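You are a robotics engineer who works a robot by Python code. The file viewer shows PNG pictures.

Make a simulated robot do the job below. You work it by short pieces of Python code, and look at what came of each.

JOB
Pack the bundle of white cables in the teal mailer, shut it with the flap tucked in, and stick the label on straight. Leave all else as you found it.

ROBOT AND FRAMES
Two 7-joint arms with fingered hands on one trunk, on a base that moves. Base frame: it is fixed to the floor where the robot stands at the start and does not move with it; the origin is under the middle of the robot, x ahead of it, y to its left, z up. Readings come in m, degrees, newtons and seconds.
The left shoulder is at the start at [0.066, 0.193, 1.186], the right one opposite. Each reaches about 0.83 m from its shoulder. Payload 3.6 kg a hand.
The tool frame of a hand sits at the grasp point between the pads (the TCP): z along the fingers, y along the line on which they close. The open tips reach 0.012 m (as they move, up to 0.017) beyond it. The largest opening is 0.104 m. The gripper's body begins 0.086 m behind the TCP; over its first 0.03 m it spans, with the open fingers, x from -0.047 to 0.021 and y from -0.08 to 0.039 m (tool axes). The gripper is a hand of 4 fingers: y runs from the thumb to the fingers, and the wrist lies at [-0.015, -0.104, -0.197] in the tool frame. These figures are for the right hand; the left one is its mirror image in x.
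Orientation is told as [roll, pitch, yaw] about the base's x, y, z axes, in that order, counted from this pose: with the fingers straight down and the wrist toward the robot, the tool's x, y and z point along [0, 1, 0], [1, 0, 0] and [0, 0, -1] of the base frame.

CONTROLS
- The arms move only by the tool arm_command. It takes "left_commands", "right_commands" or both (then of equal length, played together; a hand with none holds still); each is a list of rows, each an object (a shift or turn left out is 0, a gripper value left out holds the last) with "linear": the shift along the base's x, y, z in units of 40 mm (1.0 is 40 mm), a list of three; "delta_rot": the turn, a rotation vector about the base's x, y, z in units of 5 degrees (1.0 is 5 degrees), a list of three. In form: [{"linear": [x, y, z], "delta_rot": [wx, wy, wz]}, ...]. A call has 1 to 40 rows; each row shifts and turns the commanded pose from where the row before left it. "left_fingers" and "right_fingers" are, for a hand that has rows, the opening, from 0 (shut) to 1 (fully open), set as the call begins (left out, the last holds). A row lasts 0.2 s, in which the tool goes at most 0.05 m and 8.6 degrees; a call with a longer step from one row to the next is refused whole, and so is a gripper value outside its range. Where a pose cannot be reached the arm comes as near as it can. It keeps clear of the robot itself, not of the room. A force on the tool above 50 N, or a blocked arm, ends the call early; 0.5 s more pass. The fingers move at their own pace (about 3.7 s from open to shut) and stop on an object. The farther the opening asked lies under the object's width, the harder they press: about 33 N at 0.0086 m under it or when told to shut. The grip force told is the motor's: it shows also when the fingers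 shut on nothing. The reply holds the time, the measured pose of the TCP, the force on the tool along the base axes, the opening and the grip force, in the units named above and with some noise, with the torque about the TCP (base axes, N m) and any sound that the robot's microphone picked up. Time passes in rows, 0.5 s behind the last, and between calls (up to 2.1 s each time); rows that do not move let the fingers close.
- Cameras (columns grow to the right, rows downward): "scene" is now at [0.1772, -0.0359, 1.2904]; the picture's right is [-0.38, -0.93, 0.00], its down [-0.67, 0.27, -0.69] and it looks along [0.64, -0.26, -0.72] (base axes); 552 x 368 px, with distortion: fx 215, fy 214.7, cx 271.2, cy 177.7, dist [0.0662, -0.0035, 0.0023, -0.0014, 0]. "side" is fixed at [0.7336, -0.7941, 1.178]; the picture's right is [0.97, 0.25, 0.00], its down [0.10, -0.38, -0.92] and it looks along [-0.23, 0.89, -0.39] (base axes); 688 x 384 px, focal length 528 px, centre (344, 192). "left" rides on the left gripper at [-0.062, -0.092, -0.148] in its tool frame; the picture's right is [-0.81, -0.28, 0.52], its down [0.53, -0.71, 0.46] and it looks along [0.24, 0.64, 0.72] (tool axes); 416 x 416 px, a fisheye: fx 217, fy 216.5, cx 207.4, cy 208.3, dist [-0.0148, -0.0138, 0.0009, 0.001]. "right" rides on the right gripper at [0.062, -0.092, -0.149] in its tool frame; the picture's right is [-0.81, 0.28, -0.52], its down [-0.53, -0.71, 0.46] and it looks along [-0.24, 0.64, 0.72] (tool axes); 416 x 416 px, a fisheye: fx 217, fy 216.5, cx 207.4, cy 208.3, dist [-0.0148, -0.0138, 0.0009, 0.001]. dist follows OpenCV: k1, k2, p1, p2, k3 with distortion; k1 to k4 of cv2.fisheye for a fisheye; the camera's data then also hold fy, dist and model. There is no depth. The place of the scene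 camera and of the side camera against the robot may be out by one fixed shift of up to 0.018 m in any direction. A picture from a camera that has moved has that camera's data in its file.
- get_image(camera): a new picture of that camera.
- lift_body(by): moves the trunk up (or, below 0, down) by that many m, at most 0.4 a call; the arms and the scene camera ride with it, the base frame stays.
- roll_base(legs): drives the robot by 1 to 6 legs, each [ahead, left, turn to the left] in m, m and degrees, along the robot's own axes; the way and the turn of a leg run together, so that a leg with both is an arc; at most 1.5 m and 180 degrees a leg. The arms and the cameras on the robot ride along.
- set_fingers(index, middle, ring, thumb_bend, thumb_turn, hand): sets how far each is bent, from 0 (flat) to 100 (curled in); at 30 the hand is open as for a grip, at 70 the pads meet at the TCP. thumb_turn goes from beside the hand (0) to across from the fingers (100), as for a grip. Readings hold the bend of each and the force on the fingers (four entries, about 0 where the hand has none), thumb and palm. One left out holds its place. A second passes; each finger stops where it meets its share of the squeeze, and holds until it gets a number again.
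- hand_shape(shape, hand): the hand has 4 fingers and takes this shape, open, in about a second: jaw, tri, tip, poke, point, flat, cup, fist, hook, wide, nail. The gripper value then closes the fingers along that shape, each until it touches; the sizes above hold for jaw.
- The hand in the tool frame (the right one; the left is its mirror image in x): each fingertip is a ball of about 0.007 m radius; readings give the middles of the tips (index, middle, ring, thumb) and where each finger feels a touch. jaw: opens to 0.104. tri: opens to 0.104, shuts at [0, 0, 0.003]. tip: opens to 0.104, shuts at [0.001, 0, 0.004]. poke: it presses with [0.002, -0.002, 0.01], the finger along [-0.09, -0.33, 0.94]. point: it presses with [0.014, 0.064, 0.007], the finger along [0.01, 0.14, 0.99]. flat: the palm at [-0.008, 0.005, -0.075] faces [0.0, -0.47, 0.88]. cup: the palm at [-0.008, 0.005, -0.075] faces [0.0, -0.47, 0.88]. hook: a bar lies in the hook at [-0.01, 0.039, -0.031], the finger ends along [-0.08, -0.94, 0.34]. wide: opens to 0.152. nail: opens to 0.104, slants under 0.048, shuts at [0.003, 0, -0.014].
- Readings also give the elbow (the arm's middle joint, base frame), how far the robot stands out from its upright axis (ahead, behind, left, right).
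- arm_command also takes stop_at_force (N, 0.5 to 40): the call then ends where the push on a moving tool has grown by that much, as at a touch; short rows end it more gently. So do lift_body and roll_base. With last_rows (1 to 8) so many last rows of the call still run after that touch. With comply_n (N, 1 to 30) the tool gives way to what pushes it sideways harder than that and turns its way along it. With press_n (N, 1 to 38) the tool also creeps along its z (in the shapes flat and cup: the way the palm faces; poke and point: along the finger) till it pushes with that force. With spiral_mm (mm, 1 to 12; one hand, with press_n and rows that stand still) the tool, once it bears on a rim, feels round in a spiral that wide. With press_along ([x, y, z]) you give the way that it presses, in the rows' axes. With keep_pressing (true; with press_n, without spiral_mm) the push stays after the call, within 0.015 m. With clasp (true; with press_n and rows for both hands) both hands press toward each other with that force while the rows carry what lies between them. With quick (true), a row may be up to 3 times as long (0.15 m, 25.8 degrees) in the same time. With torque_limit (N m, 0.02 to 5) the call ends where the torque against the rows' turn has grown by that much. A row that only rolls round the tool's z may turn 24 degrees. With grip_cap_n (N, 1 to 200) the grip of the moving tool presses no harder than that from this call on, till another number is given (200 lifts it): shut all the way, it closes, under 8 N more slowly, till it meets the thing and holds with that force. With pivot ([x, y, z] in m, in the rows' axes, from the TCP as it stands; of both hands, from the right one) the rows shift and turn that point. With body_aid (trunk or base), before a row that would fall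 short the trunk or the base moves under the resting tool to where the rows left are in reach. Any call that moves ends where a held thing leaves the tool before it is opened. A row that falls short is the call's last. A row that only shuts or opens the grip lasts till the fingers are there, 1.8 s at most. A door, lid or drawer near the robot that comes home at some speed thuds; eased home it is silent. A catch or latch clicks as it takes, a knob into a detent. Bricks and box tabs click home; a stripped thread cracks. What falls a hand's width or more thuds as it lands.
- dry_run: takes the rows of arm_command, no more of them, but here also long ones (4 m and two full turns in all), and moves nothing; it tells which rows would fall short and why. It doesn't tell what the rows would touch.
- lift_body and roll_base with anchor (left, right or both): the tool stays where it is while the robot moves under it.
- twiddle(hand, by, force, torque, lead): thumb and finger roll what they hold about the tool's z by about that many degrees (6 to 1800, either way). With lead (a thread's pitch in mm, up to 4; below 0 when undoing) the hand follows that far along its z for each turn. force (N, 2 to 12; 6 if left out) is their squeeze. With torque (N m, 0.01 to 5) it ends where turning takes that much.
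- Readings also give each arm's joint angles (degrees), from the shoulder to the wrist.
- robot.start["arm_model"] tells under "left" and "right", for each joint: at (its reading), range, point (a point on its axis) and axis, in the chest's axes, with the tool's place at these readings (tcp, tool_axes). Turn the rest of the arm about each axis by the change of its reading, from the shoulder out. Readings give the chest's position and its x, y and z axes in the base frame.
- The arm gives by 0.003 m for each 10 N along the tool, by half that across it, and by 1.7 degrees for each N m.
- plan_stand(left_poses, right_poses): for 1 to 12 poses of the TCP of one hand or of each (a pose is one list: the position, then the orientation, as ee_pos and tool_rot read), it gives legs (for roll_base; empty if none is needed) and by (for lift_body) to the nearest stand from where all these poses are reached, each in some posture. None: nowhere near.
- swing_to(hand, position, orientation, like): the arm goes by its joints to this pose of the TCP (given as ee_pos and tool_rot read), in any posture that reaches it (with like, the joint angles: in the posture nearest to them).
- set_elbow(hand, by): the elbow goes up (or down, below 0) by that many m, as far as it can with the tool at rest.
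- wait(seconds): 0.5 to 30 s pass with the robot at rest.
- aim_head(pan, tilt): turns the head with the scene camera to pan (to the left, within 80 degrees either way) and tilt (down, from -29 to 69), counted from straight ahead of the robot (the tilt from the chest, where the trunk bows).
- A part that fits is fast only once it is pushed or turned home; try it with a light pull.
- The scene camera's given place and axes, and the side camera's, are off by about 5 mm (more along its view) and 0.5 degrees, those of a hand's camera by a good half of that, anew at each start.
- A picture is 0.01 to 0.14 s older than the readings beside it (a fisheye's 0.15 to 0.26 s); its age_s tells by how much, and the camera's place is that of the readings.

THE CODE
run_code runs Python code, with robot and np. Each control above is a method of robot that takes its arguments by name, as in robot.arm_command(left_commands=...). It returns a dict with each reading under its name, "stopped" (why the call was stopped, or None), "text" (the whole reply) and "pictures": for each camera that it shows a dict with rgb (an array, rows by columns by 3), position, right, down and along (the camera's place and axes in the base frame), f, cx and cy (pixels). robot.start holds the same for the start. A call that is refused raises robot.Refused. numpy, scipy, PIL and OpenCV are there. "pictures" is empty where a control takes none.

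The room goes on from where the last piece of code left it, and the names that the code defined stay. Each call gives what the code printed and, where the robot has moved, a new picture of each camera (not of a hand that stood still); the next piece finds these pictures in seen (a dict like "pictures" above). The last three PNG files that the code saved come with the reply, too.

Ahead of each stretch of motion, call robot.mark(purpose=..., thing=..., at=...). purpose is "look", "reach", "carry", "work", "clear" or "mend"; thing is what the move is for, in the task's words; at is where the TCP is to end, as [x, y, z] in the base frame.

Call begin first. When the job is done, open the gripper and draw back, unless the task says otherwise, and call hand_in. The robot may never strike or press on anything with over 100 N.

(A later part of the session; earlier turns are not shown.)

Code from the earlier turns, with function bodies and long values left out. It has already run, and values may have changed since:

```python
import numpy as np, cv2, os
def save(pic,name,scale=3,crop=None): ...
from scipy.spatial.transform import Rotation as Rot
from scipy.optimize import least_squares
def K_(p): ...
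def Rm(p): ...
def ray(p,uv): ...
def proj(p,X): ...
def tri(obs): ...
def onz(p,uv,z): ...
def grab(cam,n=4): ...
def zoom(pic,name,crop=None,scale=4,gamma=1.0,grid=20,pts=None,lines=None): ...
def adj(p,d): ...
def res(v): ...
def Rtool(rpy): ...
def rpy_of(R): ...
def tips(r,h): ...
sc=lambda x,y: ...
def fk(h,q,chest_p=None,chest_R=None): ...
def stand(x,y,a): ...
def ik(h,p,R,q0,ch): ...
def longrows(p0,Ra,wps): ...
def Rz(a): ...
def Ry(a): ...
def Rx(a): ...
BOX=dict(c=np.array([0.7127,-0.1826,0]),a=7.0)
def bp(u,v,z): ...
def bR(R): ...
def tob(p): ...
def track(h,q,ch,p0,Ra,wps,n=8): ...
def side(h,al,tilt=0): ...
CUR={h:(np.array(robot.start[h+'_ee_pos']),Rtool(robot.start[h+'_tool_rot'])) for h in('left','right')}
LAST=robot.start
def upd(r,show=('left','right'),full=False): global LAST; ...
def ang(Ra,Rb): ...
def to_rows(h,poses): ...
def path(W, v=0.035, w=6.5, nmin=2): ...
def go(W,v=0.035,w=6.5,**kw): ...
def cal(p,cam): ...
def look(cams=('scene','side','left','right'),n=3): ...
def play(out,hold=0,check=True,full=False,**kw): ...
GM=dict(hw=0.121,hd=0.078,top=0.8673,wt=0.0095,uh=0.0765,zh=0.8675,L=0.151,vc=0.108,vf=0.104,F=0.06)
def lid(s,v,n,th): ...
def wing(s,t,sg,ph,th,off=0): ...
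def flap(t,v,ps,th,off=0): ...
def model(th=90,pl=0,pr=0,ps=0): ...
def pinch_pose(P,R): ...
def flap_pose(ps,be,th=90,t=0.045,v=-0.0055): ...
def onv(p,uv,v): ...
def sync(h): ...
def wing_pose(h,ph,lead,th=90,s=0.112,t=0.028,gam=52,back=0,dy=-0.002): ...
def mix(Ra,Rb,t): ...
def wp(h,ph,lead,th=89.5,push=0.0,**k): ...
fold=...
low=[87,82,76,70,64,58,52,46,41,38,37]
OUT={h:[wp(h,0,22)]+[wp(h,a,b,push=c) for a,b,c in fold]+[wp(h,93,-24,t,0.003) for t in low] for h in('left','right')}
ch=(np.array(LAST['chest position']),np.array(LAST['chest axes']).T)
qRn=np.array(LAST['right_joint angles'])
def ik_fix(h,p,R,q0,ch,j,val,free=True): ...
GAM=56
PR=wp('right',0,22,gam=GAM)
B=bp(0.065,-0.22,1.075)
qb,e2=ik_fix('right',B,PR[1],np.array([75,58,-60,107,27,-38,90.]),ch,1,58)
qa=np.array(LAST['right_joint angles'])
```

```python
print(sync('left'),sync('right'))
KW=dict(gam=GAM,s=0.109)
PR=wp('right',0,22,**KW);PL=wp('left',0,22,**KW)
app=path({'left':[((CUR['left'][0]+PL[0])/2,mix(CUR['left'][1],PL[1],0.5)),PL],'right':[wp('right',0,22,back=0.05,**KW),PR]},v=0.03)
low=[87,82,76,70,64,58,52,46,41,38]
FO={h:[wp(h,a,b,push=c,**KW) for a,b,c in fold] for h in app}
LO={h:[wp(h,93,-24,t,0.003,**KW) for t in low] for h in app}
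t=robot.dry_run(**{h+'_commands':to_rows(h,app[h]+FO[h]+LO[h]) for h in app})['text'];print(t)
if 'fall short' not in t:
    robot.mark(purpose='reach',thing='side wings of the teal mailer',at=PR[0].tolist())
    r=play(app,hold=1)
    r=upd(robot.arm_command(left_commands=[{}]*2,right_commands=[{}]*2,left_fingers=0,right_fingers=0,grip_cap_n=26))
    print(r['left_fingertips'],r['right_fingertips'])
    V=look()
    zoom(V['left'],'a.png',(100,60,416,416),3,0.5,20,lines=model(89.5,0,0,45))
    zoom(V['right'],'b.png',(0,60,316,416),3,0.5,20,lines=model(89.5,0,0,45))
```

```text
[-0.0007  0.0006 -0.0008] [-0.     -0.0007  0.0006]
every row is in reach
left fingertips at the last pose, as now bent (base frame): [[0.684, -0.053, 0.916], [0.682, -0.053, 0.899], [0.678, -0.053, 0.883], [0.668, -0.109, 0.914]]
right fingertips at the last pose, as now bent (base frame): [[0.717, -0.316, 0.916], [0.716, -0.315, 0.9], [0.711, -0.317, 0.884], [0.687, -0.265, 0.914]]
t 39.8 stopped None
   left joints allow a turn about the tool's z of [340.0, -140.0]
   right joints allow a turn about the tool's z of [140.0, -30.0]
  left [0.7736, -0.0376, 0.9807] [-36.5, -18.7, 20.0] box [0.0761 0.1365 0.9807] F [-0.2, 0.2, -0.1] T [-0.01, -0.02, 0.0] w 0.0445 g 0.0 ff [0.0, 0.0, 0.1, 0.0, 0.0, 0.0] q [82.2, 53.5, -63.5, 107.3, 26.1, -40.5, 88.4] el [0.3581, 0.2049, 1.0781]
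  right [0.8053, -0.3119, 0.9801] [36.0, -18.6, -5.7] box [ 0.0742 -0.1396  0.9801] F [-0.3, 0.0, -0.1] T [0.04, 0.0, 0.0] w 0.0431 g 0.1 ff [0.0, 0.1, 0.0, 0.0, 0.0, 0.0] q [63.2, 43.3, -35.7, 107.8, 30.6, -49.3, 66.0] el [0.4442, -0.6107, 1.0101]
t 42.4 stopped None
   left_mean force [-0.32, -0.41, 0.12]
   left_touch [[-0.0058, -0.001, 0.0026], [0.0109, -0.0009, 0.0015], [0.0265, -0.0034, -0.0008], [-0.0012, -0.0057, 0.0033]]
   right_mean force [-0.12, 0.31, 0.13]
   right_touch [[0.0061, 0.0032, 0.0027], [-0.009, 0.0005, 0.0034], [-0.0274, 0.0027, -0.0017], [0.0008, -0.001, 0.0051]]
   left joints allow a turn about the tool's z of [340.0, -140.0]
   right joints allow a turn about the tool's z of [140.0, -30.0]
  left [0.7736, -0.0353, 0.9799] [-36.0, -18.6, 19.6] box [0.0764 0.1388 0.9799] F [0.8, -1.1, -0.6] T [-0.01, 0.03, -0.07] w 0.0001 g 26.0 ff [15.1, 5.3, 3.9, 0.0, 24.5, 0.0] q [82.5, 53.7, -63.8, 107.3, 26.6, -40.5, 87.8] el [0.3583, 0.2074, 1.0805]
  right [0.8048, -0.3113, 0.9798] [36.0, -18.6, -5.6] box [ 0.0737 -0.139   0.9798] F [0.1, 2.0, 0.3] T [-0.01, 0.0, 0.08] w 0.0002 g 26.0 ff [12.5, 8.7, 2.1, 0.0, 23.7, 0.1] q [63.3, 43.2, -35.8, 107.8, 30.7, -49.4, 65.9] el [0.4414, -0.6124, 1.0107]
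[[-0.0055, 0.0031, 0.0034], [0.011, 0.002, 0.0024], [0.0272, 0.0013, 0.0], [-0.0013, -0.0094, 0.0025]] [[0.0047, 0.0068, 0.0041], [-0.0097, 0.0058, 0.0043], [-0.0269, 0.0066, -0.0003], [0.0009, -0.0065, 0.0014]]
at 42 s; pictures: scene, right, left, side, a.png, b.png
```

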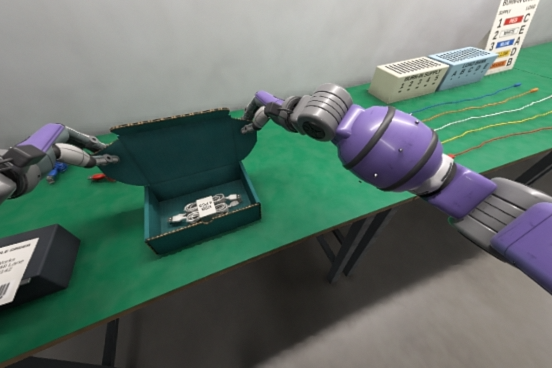

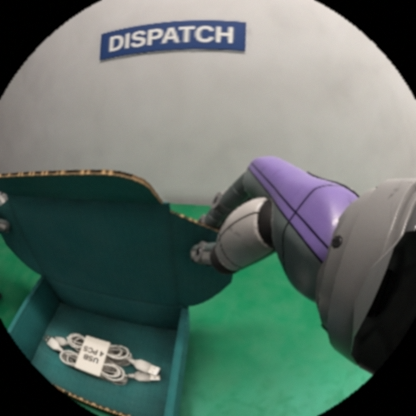

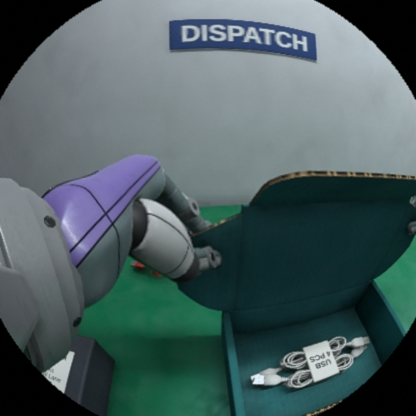

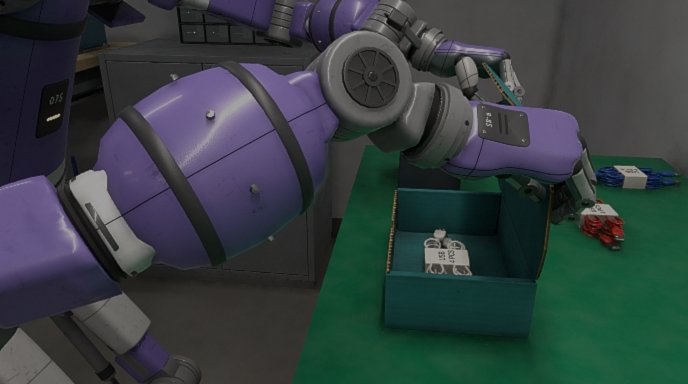

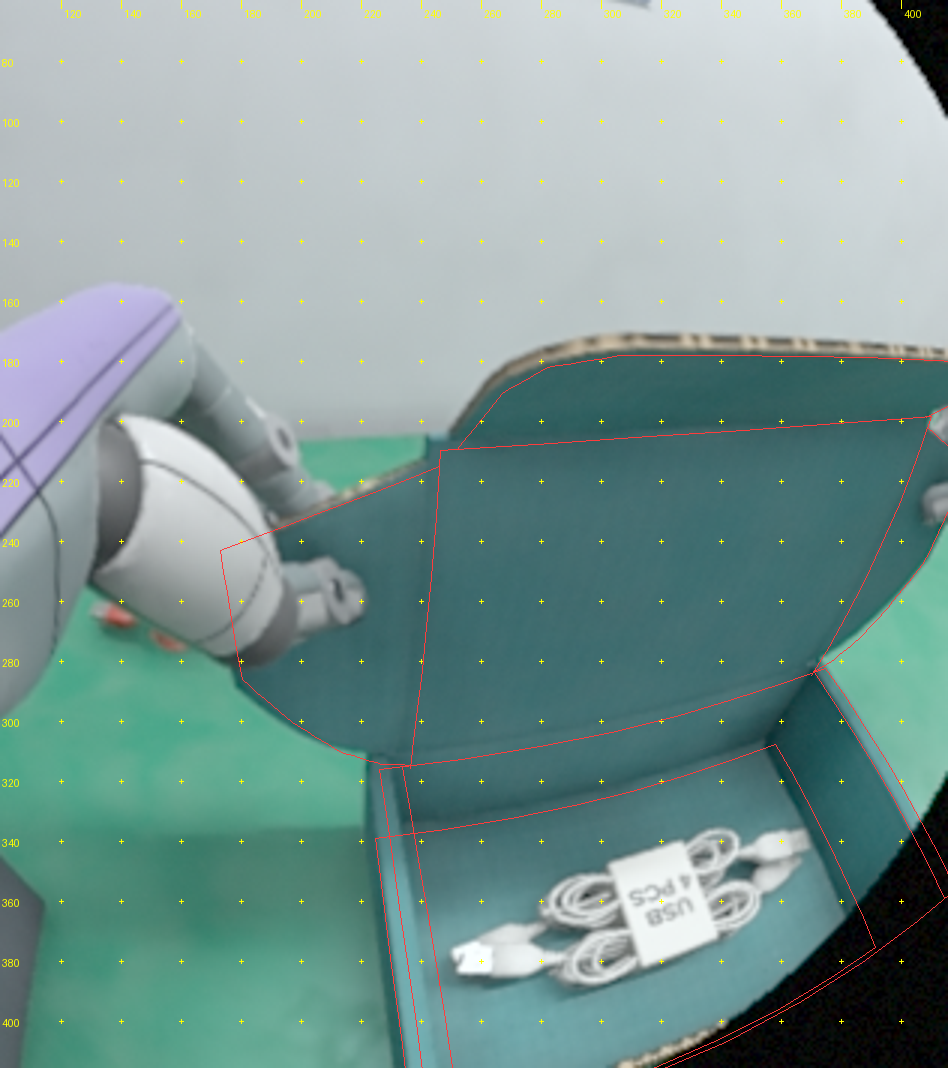

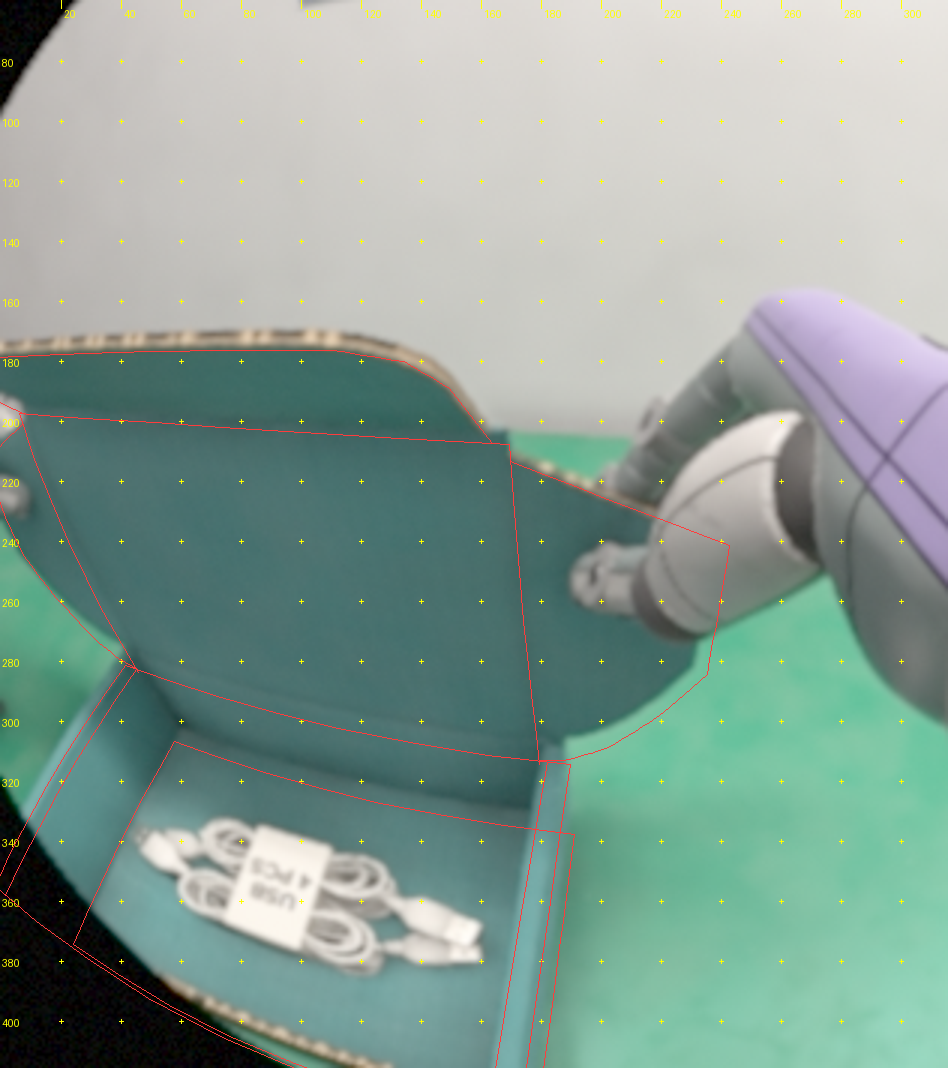

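```python
print(sync('left'),sync('right'))
print(onv(V['side'],(535,283),-0.121),onv(V['side'],(386,271.5),-0.121))
BOX['c']=bp(0.0065,0.001,0)
fold=[(12,19,.001),(18,20,.0015),(25,19,.002),(33,16,.002),(41,13,.0025),(50,7,.003),(60,0,.003),(70,-8,.003),(80,-15,.003),(88,-21,.003),(93,-24,.003)]
FO={h:[wp(h,9,17,push=0.0,**KW)]+[wp(h,a,b,push=c,**KW) for a,b,c in fold] for h in app}
print([ (np.round(np.array(x['linear'])*40,1).tolist(),round(np.linalg.norm(x['delta_rot'])*5,1)) for x in to_rows('right',FO['right'])])
robot.mark(purpose='work',thing='side wings of the teal mailer',at=FO['left'][-1][0].tolist())
r=play(FO,hold=2)
V=look()
zoom(V['left'],'a.png',(100,100,416,416),3,0.5,20,lines=model(89.5,93,93,45))
zoom(V['right'],'b.png',(0,100,316,416),3,0.5,20,lines=model(89.5,93,93,45))
zoom(V['scene'],'c.png',(100,70,300,280),4.5,0.6,20,lines=model(89.5,93,93,45))
```

```text
[-0.0003 -0.0002 -0.0002] [0.0024 0.0009 0.0006]
[ 0.0859 -0.121   0.8707] [-0.068  -0.121   0.8716]
[([1.9, 1.1, -0.7], np.float64(7.6)), ([-2.7, 0.1, 0.0], np.float64(4.4)), ([-3.7, 0.6, -0.0], np.float64(6.6)), ([-4.0, 1.2, -0.0], np.float64(6.5)), ([-3.6, 1.7, -0.1], np.float64(6.8)), ([-3.8, 2.4, -0.1], np.float64(6.8)), ([-3.6, 3.2, -0.1], np.float64(7.5)), ([-3.0, 3.8, -0.2], np.float64(8.4)), ([-2.2, 4.2, -0.3], np.float64(8.6)), ([-1.6, 4.5, -0.3], np.float64(8.4)), ([-0.7, 3.8, -0.3], np.float64(6.8)), ([-0.2, 2.4, -0.1], np.float64(4.1))]
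t 45.6 stopped None
   left_mean force [-1.33, 8.68, 0.17]
   left_touch [[-0.0065, -0.001, 0.0052], [0.0143, -0.0002, 0.0073], [0.029, -0.0009, 0.0042], [-0.0005, -0.0144, -0.0213]]
   right_mean force [1.96, -8.28, 1.47]
   right_touch [[0.0044, 0.0012, 0.0044], [-0.0129, 0.0049, 0.0094], [-0.0291, 0.0042, 0.0034], [-0.0003, -0.0104, -0.0203]]
   left joints allow a turn about the tool's z of [360.0, -30.0]
   right joints allow a turn about the tool's z of [40.0, -360.0]
  left [0.7519, -0.0634, 0.9772] [-36.5, 17.4, 87.2] box [0.0449 0.1125 0.9772] F [-1.2, 8.0, 0.6] T [0.94, 0.21, 0.14] w 0.0006 g 25.8 ff [17.9, 15.3, 10.0, 0.1, 35.1, 0.0] q [78.7, 21.8, -46.3, 103.6, 16.3, -112.3, 137.5] el [0.4424, 0.0763, 1.02]
  right [0.7798, -0.2869, 0.9786] [37.1, 18.2, -72.8] box [ 0.0454 -0.1127  0.9786] F [0.8, -8.8, 1.3] T [-0.72, -0.21, -0.15] w 0.0008 g 26.3 ff [16.2, 16.4, 5.4, 0.1, 29.9, 0.0] q [71.0, 13.2, -34.0, 104.0, 2.9, -114.0, 125.0] el [0.4946, -0.4572, 0.987]
at 46 s; pictures: scene, right, left, side, a.png, b.png, c.png
```

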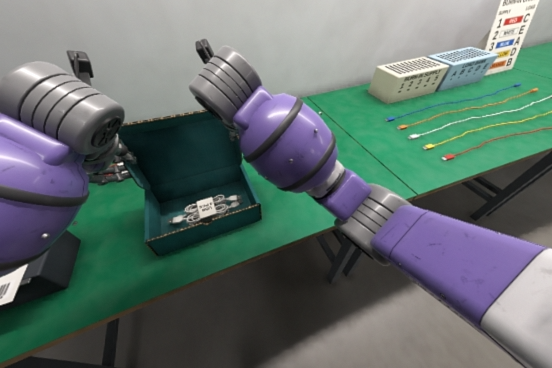

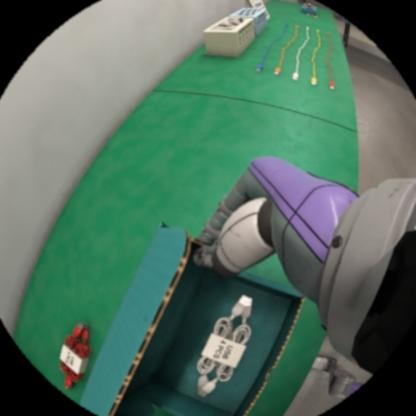

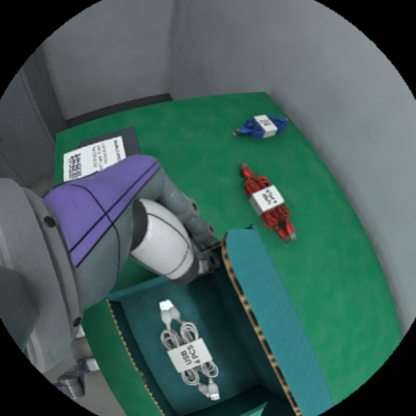

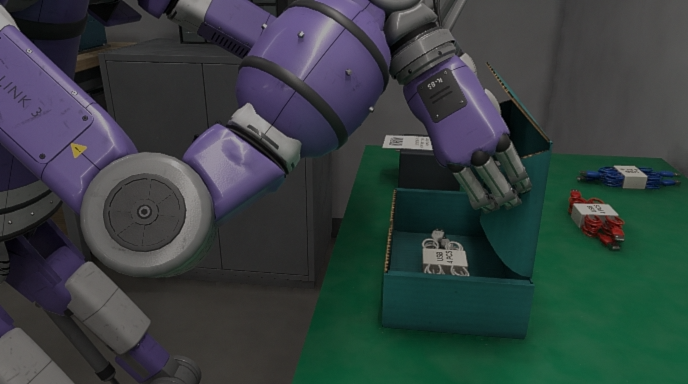

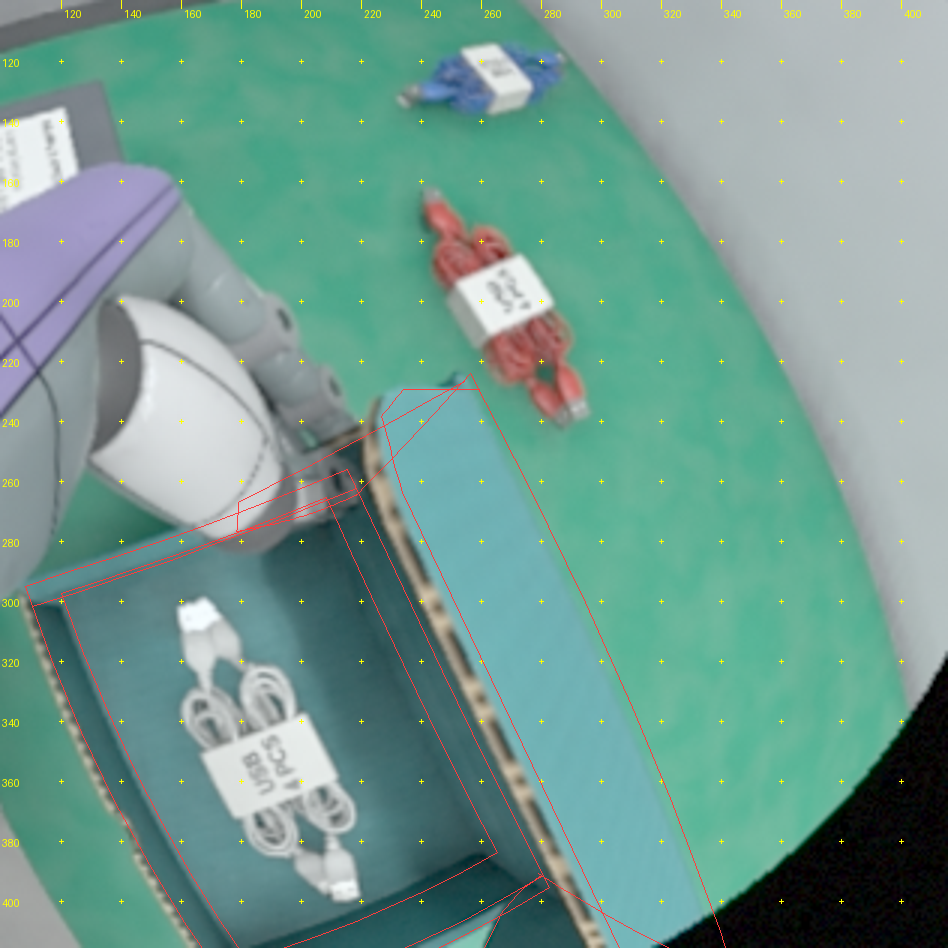

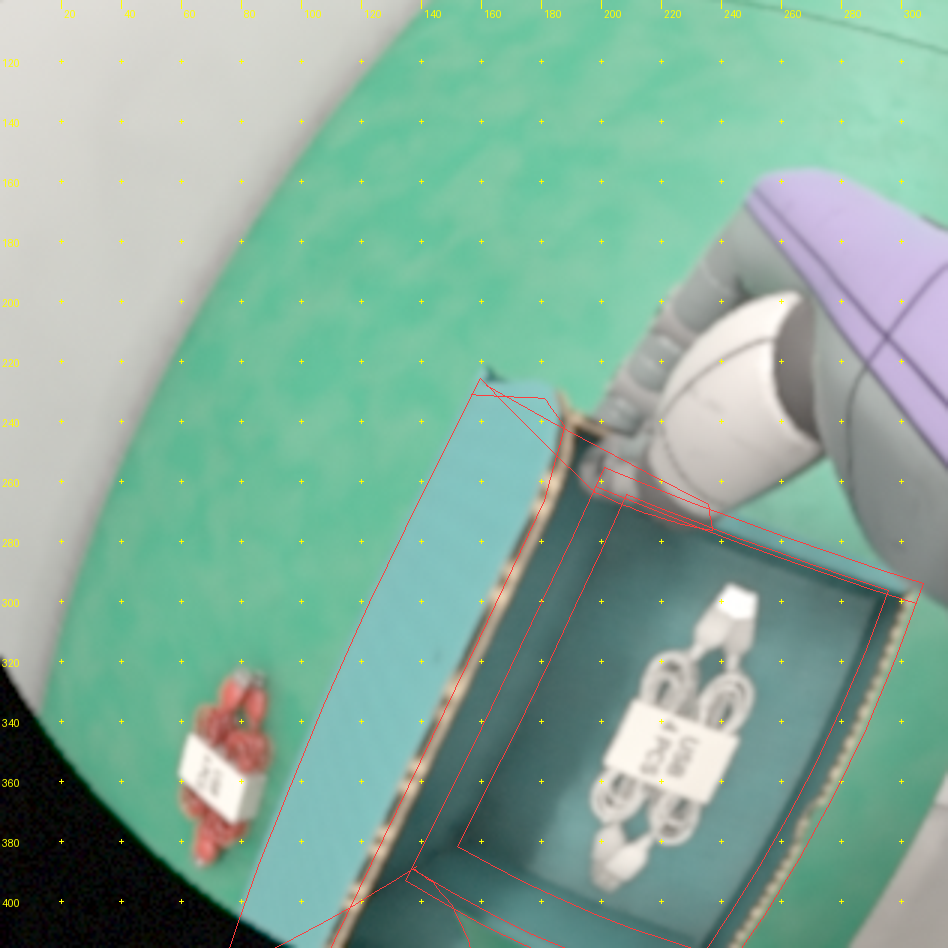

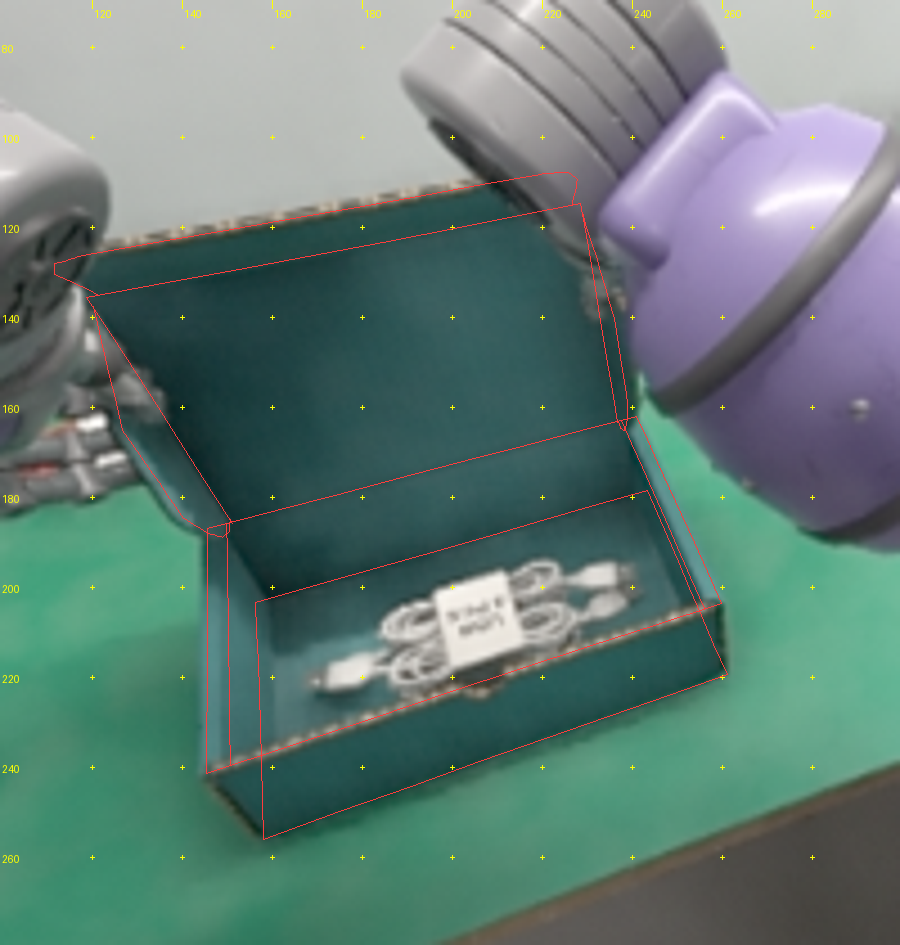

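```python
def touches(r,h): 
    return [None if t is None else tob(np.array(r[h+'_ee_pos'])+Rtool(r[h+'_tool_rot'])@np.array(t)) for t in r.get(h+'_touch',[])]
def report(r=None):
    r=r or LAST
    for h in('left','right'):
        p=np.array(r[h+'_ee_pos']);R=Rtool(r[h+'_tool_rot'])
        print(h,'touch',touches(r,h),'\n   tips',[tob(x) for x in tips(r,h)],'wrist',tob(p+R@[0.015 if h=='left' else -0.015,-0.104,-0.197]))
report()
print(sync('left'),sync('right'),[ang(CUR[h][1],FO[h][-1][1]) for h in FO])
zoom(V['side'],'a.png',(370,120,570,345),5,0.6,20,lines=model(89.5,82,82,45))
zoom(V['scene'],'b.png',(105,120,175,205),12,0.5,10,lines=model(89.5,82,82,45))
zoom(V['left'],'c.png',(170,200,320,416),5,0.5,20,lines=model(89.5,82,82,45))
```

```text
left touch [array([0.053 , 0.1101, 0.9772]), array([0.0371, 0.1093, 0.9635]), array([0.0232, 0.1092, 0.9578]), array([0.0314, 0.1062, 0.9981])] 
   tips [array([0.0523, 0.1137, 0.9771]), array([0.0376, 0.115 , 0.9684]), array([0.0232, 0.1141, 0.9595]), array([0.0438, 0.1016, 0.978 ])] wrist [-0.0917  0.0808  1.1509]
right touch [array([ 0.0516, -0.1125,  0.9774]), array([ 0.0408, -0.1134,  0.9626]), array([ 0.0242, -0.1141,  0.958 ]), array([ 0.0322, -0.1101,  0.9971])] 
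   tips [array([ 0.0507, -0.1169,  0.9771]), array([ 0.0404, -0.1183,  0.9667]), array([ 0.0233, -0.119 ,  0.9605]), array([ 0.0443, -0.1052,  0.9786])] wrist [-0.0926 -0.0841  1.1518]
[ 0.0016 -0.0055  0.001 ] [ 0.0001  0.005  -0.001 ] [np.float64(2.5572913320076083), np.float64(1.7344364645580768)]
at 46 s; pictures: scene, side, a.png, b.png, c.png
```

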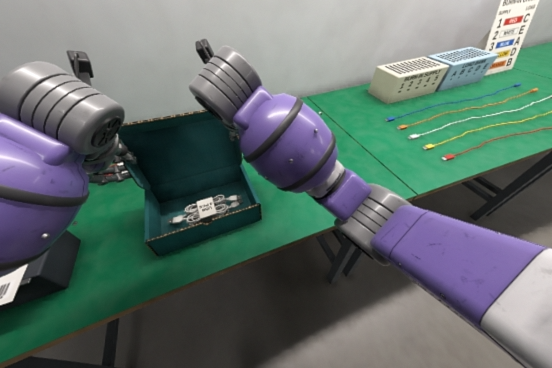

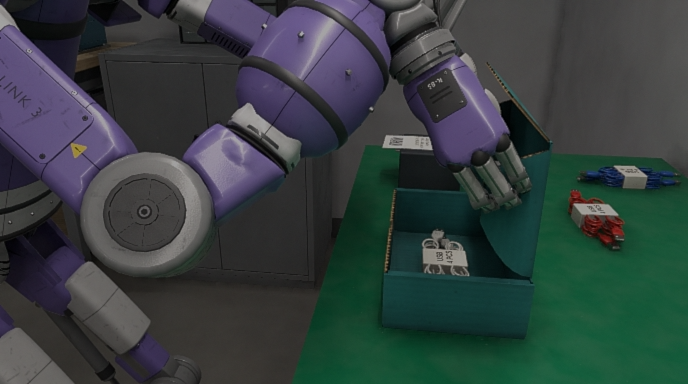

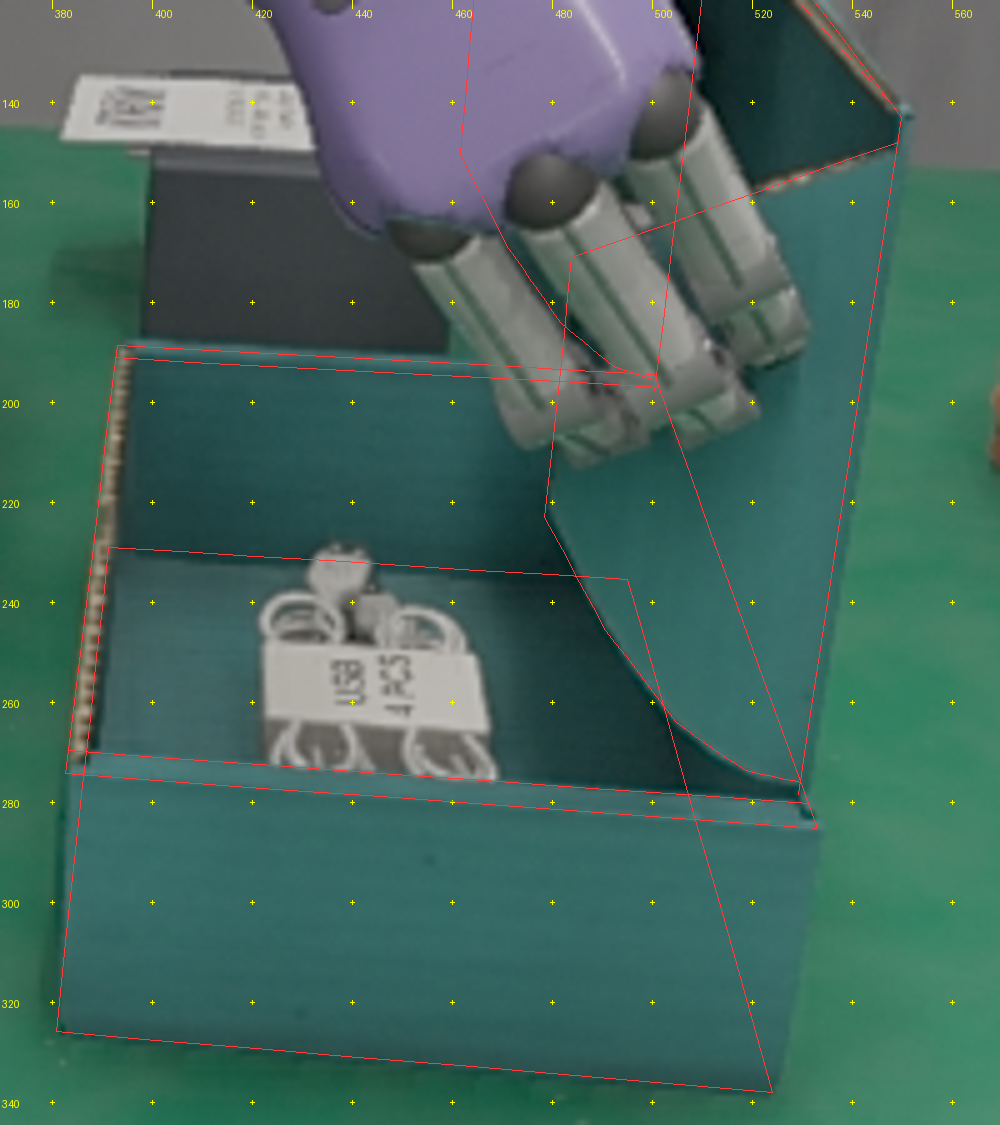

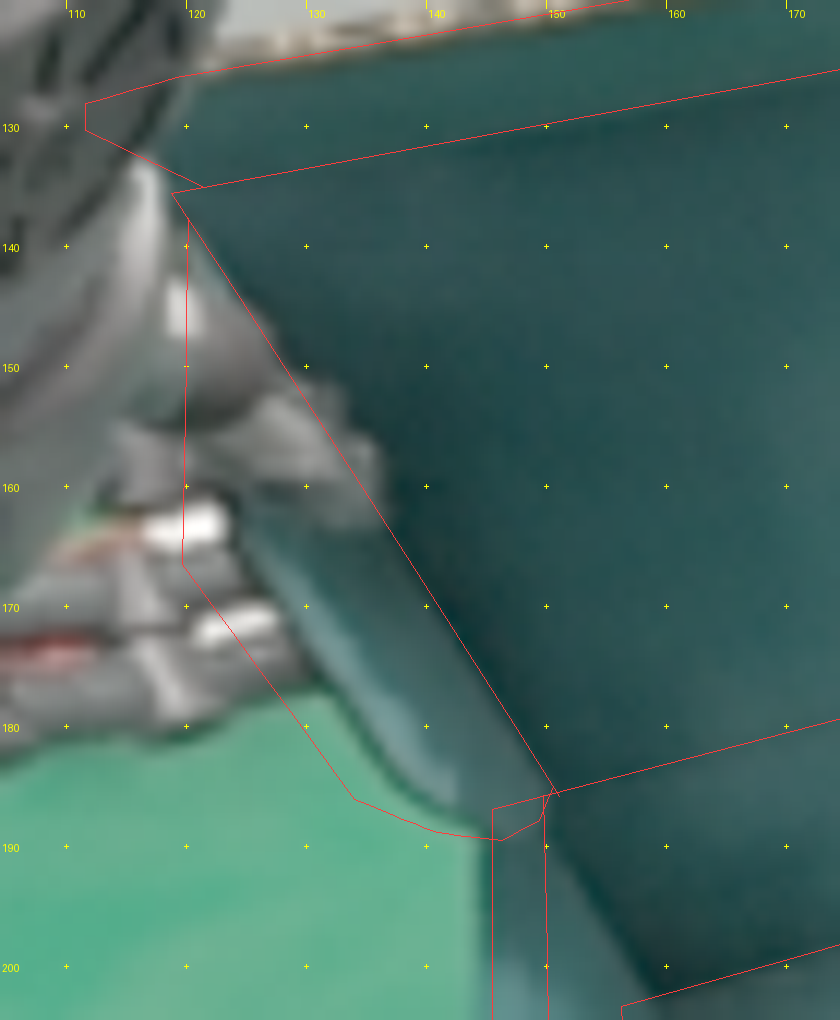

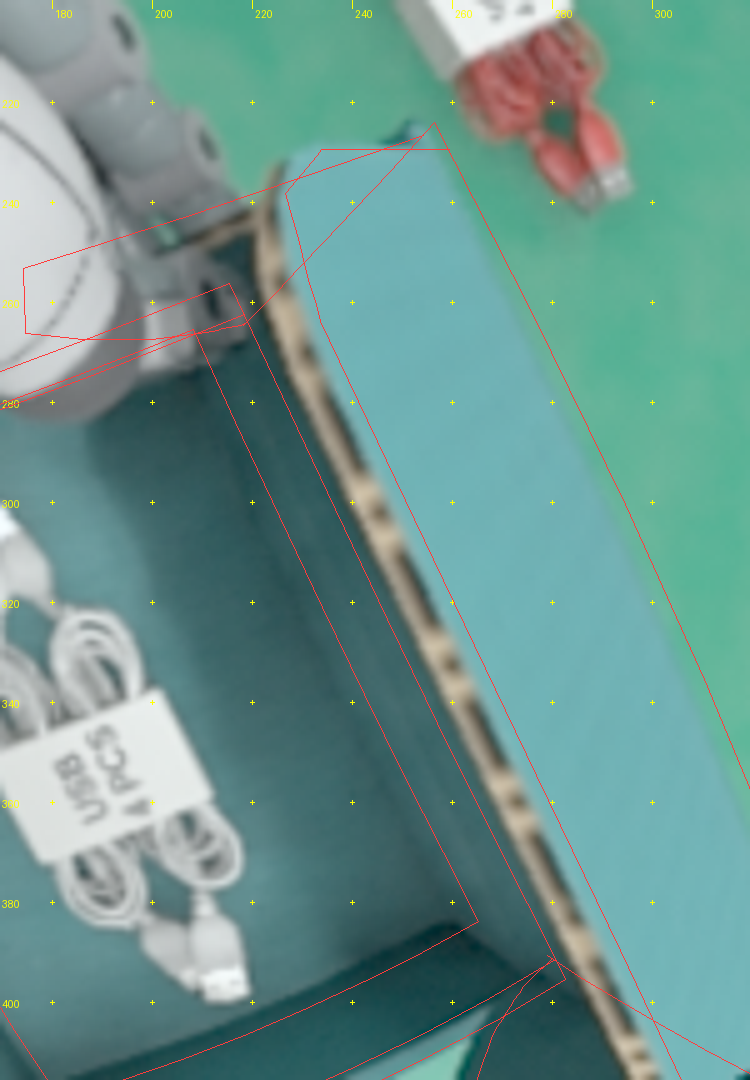

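```python
for h in FO: CUR[h]=FO[h][-1]
def lo(th,k=1.0):
    return {'left':wp('left',93+3*k,-24,th,0.003+0.001*k,**KW),'right':wp('right',93+4*k,-24,th,0.003+0.0035*k,**KW)}
seq=[lo(88,.4),lo(85,.8),lo(81),lo(77),lo(74),lo(72)]
rest=[lo(t) for t in(69,64,58,52,46,41,38)]
print(robot.dry_run(**{h+'_commands':to_rows(h,[s[h] for s in seq+rest]) for h in FO})['text'])
robot.mark(purpose='work',thing='lid of the teal mailer',at=rest[-1]['left'][0].tolist())
r=play({h:[s[h] for s in seq] for h in FO},hold=2)
if r:
    report();V=look()
    zoom(V['side'],'a.png',(370,120,570,345),5,0.6,20,lines=model(72,92,92,45))
    zoom(V['scene'],'b.png',(100,100,290,270),5,0.5,20)
    zoom(V['right'],'c.png',(0,150,316,416),3.5,0.5,20)
```

```text
every row is in reach
left fingertips at the last pose, as now bent (base frame): [[0.684, -0.079, 0.918], [0.682, -0.078, 0.901], [0.68, -0.08, 0.884], [0.679, -0.091, 0.913]]
right fingertips at the last pose, as now bent (base frame): [[0.71, -0.289, 0.916], [0.711, -0.29, 0.902], [0.706, -0.29, 0.884], [0.704, -0.278, 0.911]]
t 47.6 stopped None
   left_mean force [-1.41, 8.7, 0.09]
   left_touch [[-0.0061, -0.0012, 0.0048], [0.0138, 0.0001, 0.0074], [0.029, -0.0014, 0.0041], [-0.0009, -0.0137, -0.0209]]
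   right_mean force [0.88, -9.54, 3.15]
   right_touch [[0.0047, 0.0018, 0.0031], [-0.0138, 0.0053, 0.0098], [-0.0282, 0.0034, 0.0021], [0.0013, -0.0108, -0.0213]]
   left joints allow a turn about the tool's z of [210.0, -40.0]
   right joints allow a turn about the tool's z of [50.0, -140.0]
  left [0.7223, -0.0685, 0.9638] [-54.5, 14.7, 85.5] box [0.0149 0.1111 0.9638] F [-1.0, 9.6, 0.4] T [0.77, 0.19, 0.41] w 0.0006 g 26.1 ff [17.1, 15.6, 7.8, 0.0, 32.0, 0.0] q [68.5, 27.1, -53.4, 117.8, -1.8, -106.6, 151.3] el [0.399, 0.0928, 0.9829]
  right [0.7495, -0.2847, 0.9647] [54.8, 15.7, -71.8] box [ 0.0156 -0.1068  0.9647] F [-0.3, -9.3, 2.8] T [-0.6, 0.08, -0.41] w 0.0005 g 25.6 ff [18.7, 13.9, 3.7, 0.0, 27.1, 0.0] q [58.3, 17.2, -40.6, 117.5, -13.6, -105.0, 137.7] el [0.4427, -0.4858, 0.9397]
left touch [array([0.0221, 0.109 , 0.9662]), array([0.0122, 0.1077, 0.9488]), array([0.0001, 0.106 , 0.939 ]), array([-0.0032,  0.1046,  0.9797])] 
   tips [array([0.0219, 0.1127, 0.9659]), array([0.0105, 0.1131, 0.9532]), array([-0.0011,  0.111 ,  0.9426]), array([0.015 , 0.0994, 0.9649])] wrist [-0.1656  0.0716  1.089 ]
right touch [array([ 0.0212, -0.1081,  0.9662]), array([ 0.0157, -0.1073,  0.947 ]), array([ 0.0007, -0.1064,  0.9404]), array([-0.0021, -0.1034,  0.9805])] 
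   tips [array([ 0.0207, -0.1126,  0.9655]), array([ 0.0135, -0.1123,  0.9498]), array([ 0.0002, -0.1112,  0.9419]), array([ 0.0164, -0.1002,  0.9658])] wrist [-0.1649 -0.0684  1.0904]
at 48 s; pictures: scene, right, left, side, a.png, b.png, c.png
```

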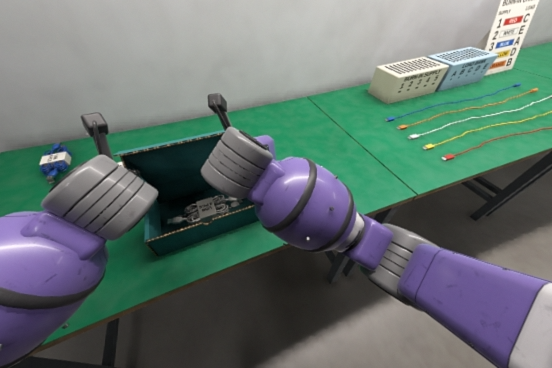

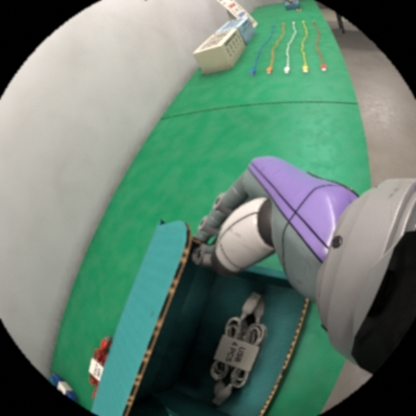

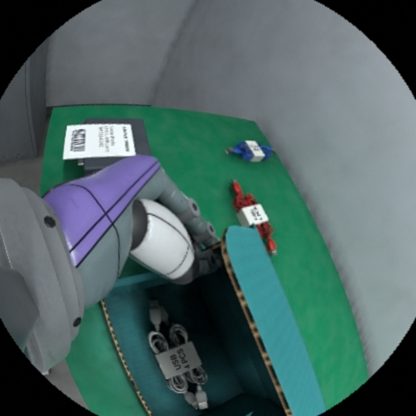

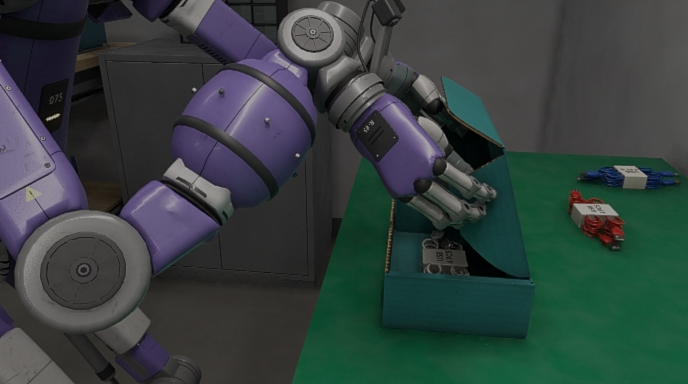

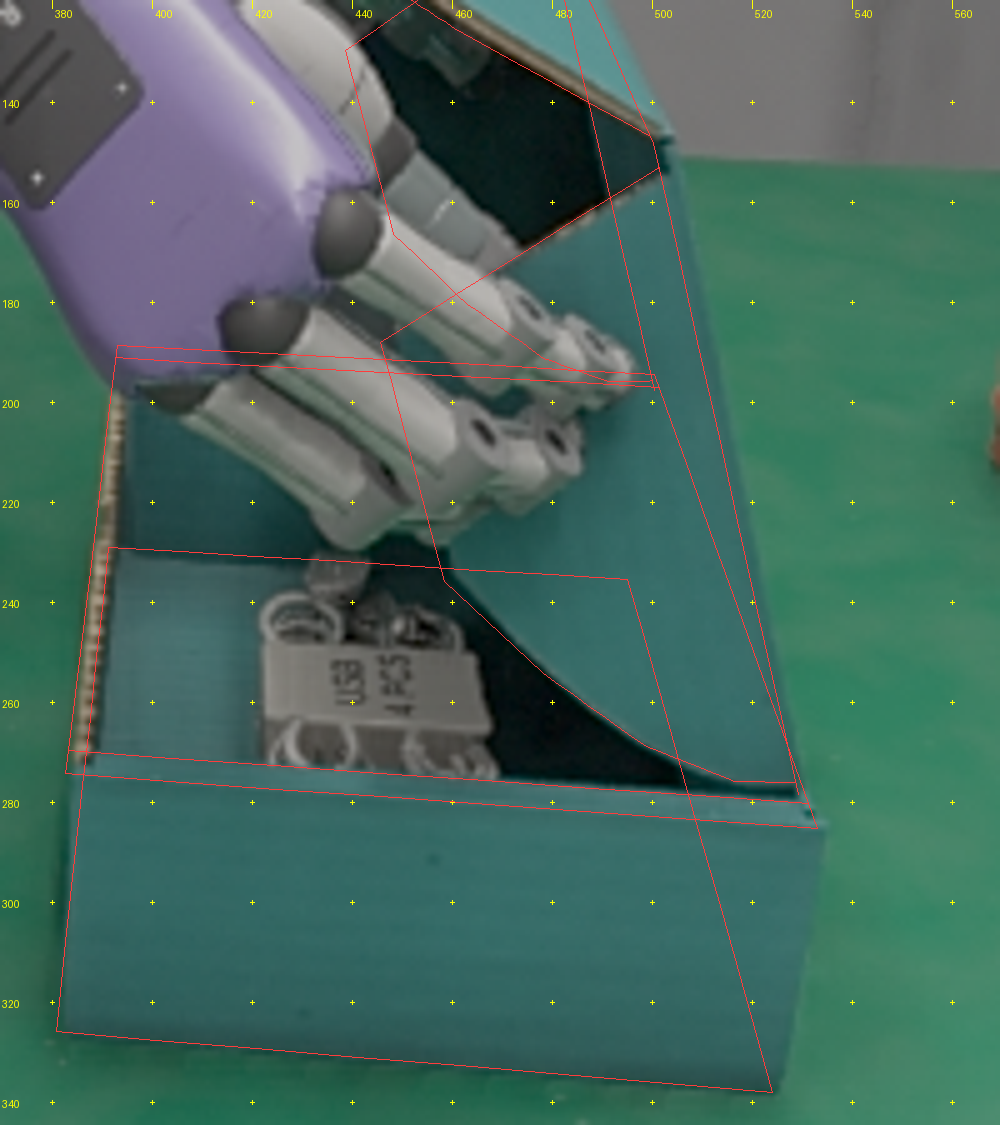

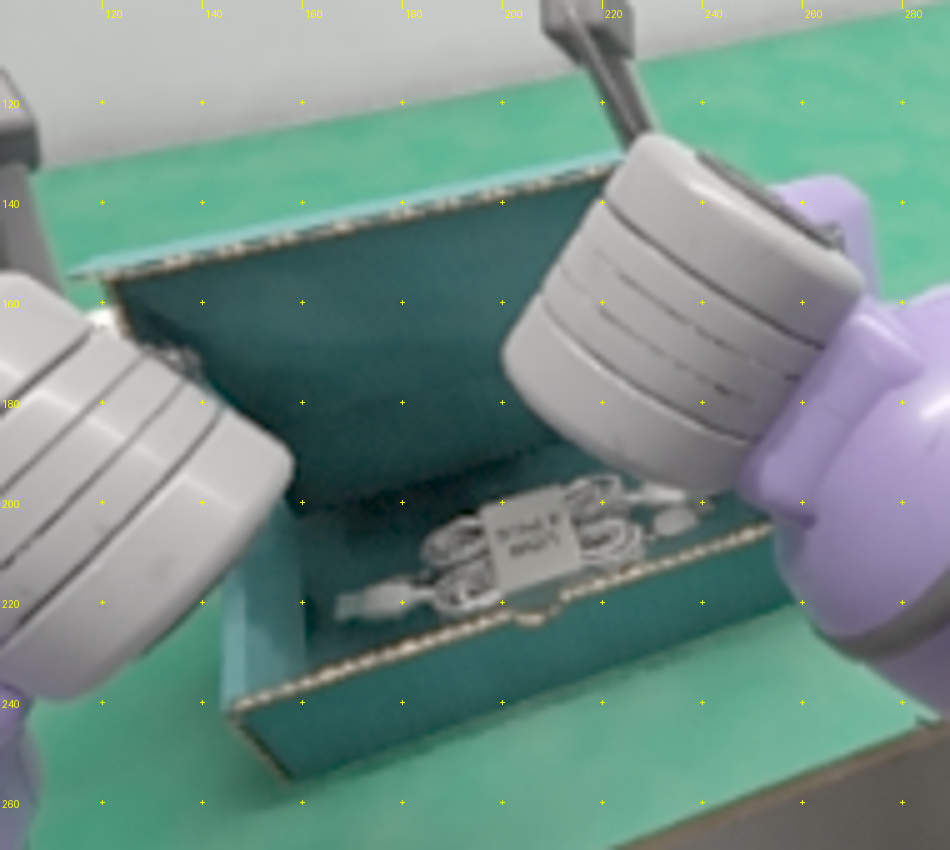

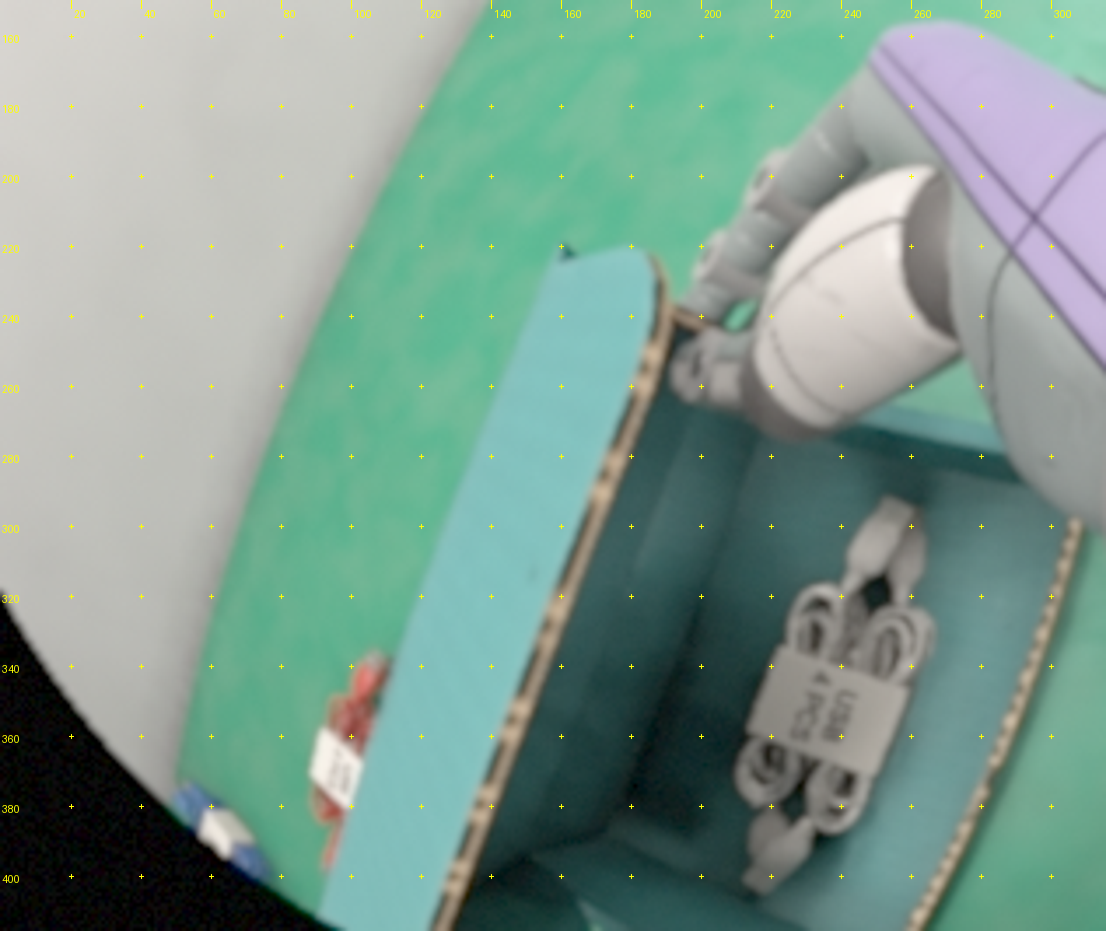

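```python
rest=[lo(t) for t in(69,64,58,52,47,42,39,37)]
r=play({h:[s[h] for s in rest] for h in FO},hold=2)
if r:
    report();V=look()
    zoom(V['side'],'a.png',(290,120,570,345),4,0.6,20,lines=model(37,92,92,45))
    zoom(V['scene'],'b.png',(100,130,290,290),5,0.5,20,lines=model(37,92,92,45))
    zoom(V['left'],'c.png',(100,150,416,416),3.5,0.5,20,lines=model(37,92,92,45))
```

```text
t 49.6 stopped None
   left_mean force [-0.06, 15.86, 0.38]
   left_touch [[-0.006, 0.0011, 0.0055], [0.0185, 0.0029, 0.0107], [0.0277, 0.0002, 0.0028], [-0.0005, -0.0135, -0.02]]
   right_mean force [1.81, -15.42, 1.62]
   right_touch [[0.0046, 0.0041, 0.0043], [-0.0103, 0.0063, 0.0094], [-0.0265, 0.0023, 0.0006], [0.0009, -0.0096, -0.0198]]
   left joints allow a turn about the tool's z of [270.0, -140.0]
   right joints allow a turn about the tool's z of [130.0, -270.0]
  left [0.6796, -0.0775, 0.9121] [-89.2, 5.3, 77.1] box [-0.0285  0.1074  0.9121] F [-1.0, 16.1, 0.0] T [0.33, -0.04, 1.02] w 0.0004 g 25.8 ff [29.7, 13.6, 5.9, 0.0, 33.8, 0.0] q [30.7, 21.2, -44.0, 111.8, -63.4, -66.1, 172.0] el [0.2414, 0.0465, 0.8911]
  right [0.705, -0.2899, 0.9104] [89.3, 6.0, -63.7] box [-0.0292 -0.1066  0.9104] F [1.2, -14.9, 1.7] T [-0.15, 0.07, -0.82] w 0.0015 g 25.6 ff [24.6, 16.3, 2.1, 0.0, 27.6, 0.0] q [30.5, 20.1, -44.2, 111.6, -64.0, -67.1, 172.1] el [0.309, -0.5154, 0.888]
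left touch [array([-0.0227,  0.107 ,  0.9179]), array([-0.0183,  0.1049,  0.8933]), array([-0.0271,  0.1043,  0.8845]), array([-0.0519,  0.1016,  0.9141])] 
   tips [array([-0.0218,  0.1101,  0.917 ]), array([-0.0223,  0.1105,  0.8979]), array([-0.027 ,  0.1087,  0.8843]), array([-0.0294,  0.0977,  0.9124])] wrist [-0.2496  0.076   0.9095]
right touch [array([-0.0236, -0.1094,  0.9145]), array([-0.0188, -0.1084,  0.8994]), array([-0.0291, -0.106 ,  0.8838]), array([-0.051 , -0.1042,  0.9125])] 
   tips [array([-0.0225, -0.1118,  0.9146]), array([-0.0225, -0.1124,  0.8996]), array([-0.0288, -0.1116,  0.8825]), array([-0.0293, -0.0995,  0.9111])] wrist [-0.2499 -0.0729  0.9087]
at 50 s; pictures: scene, right, left, side, a.png, b.png, c.png
```

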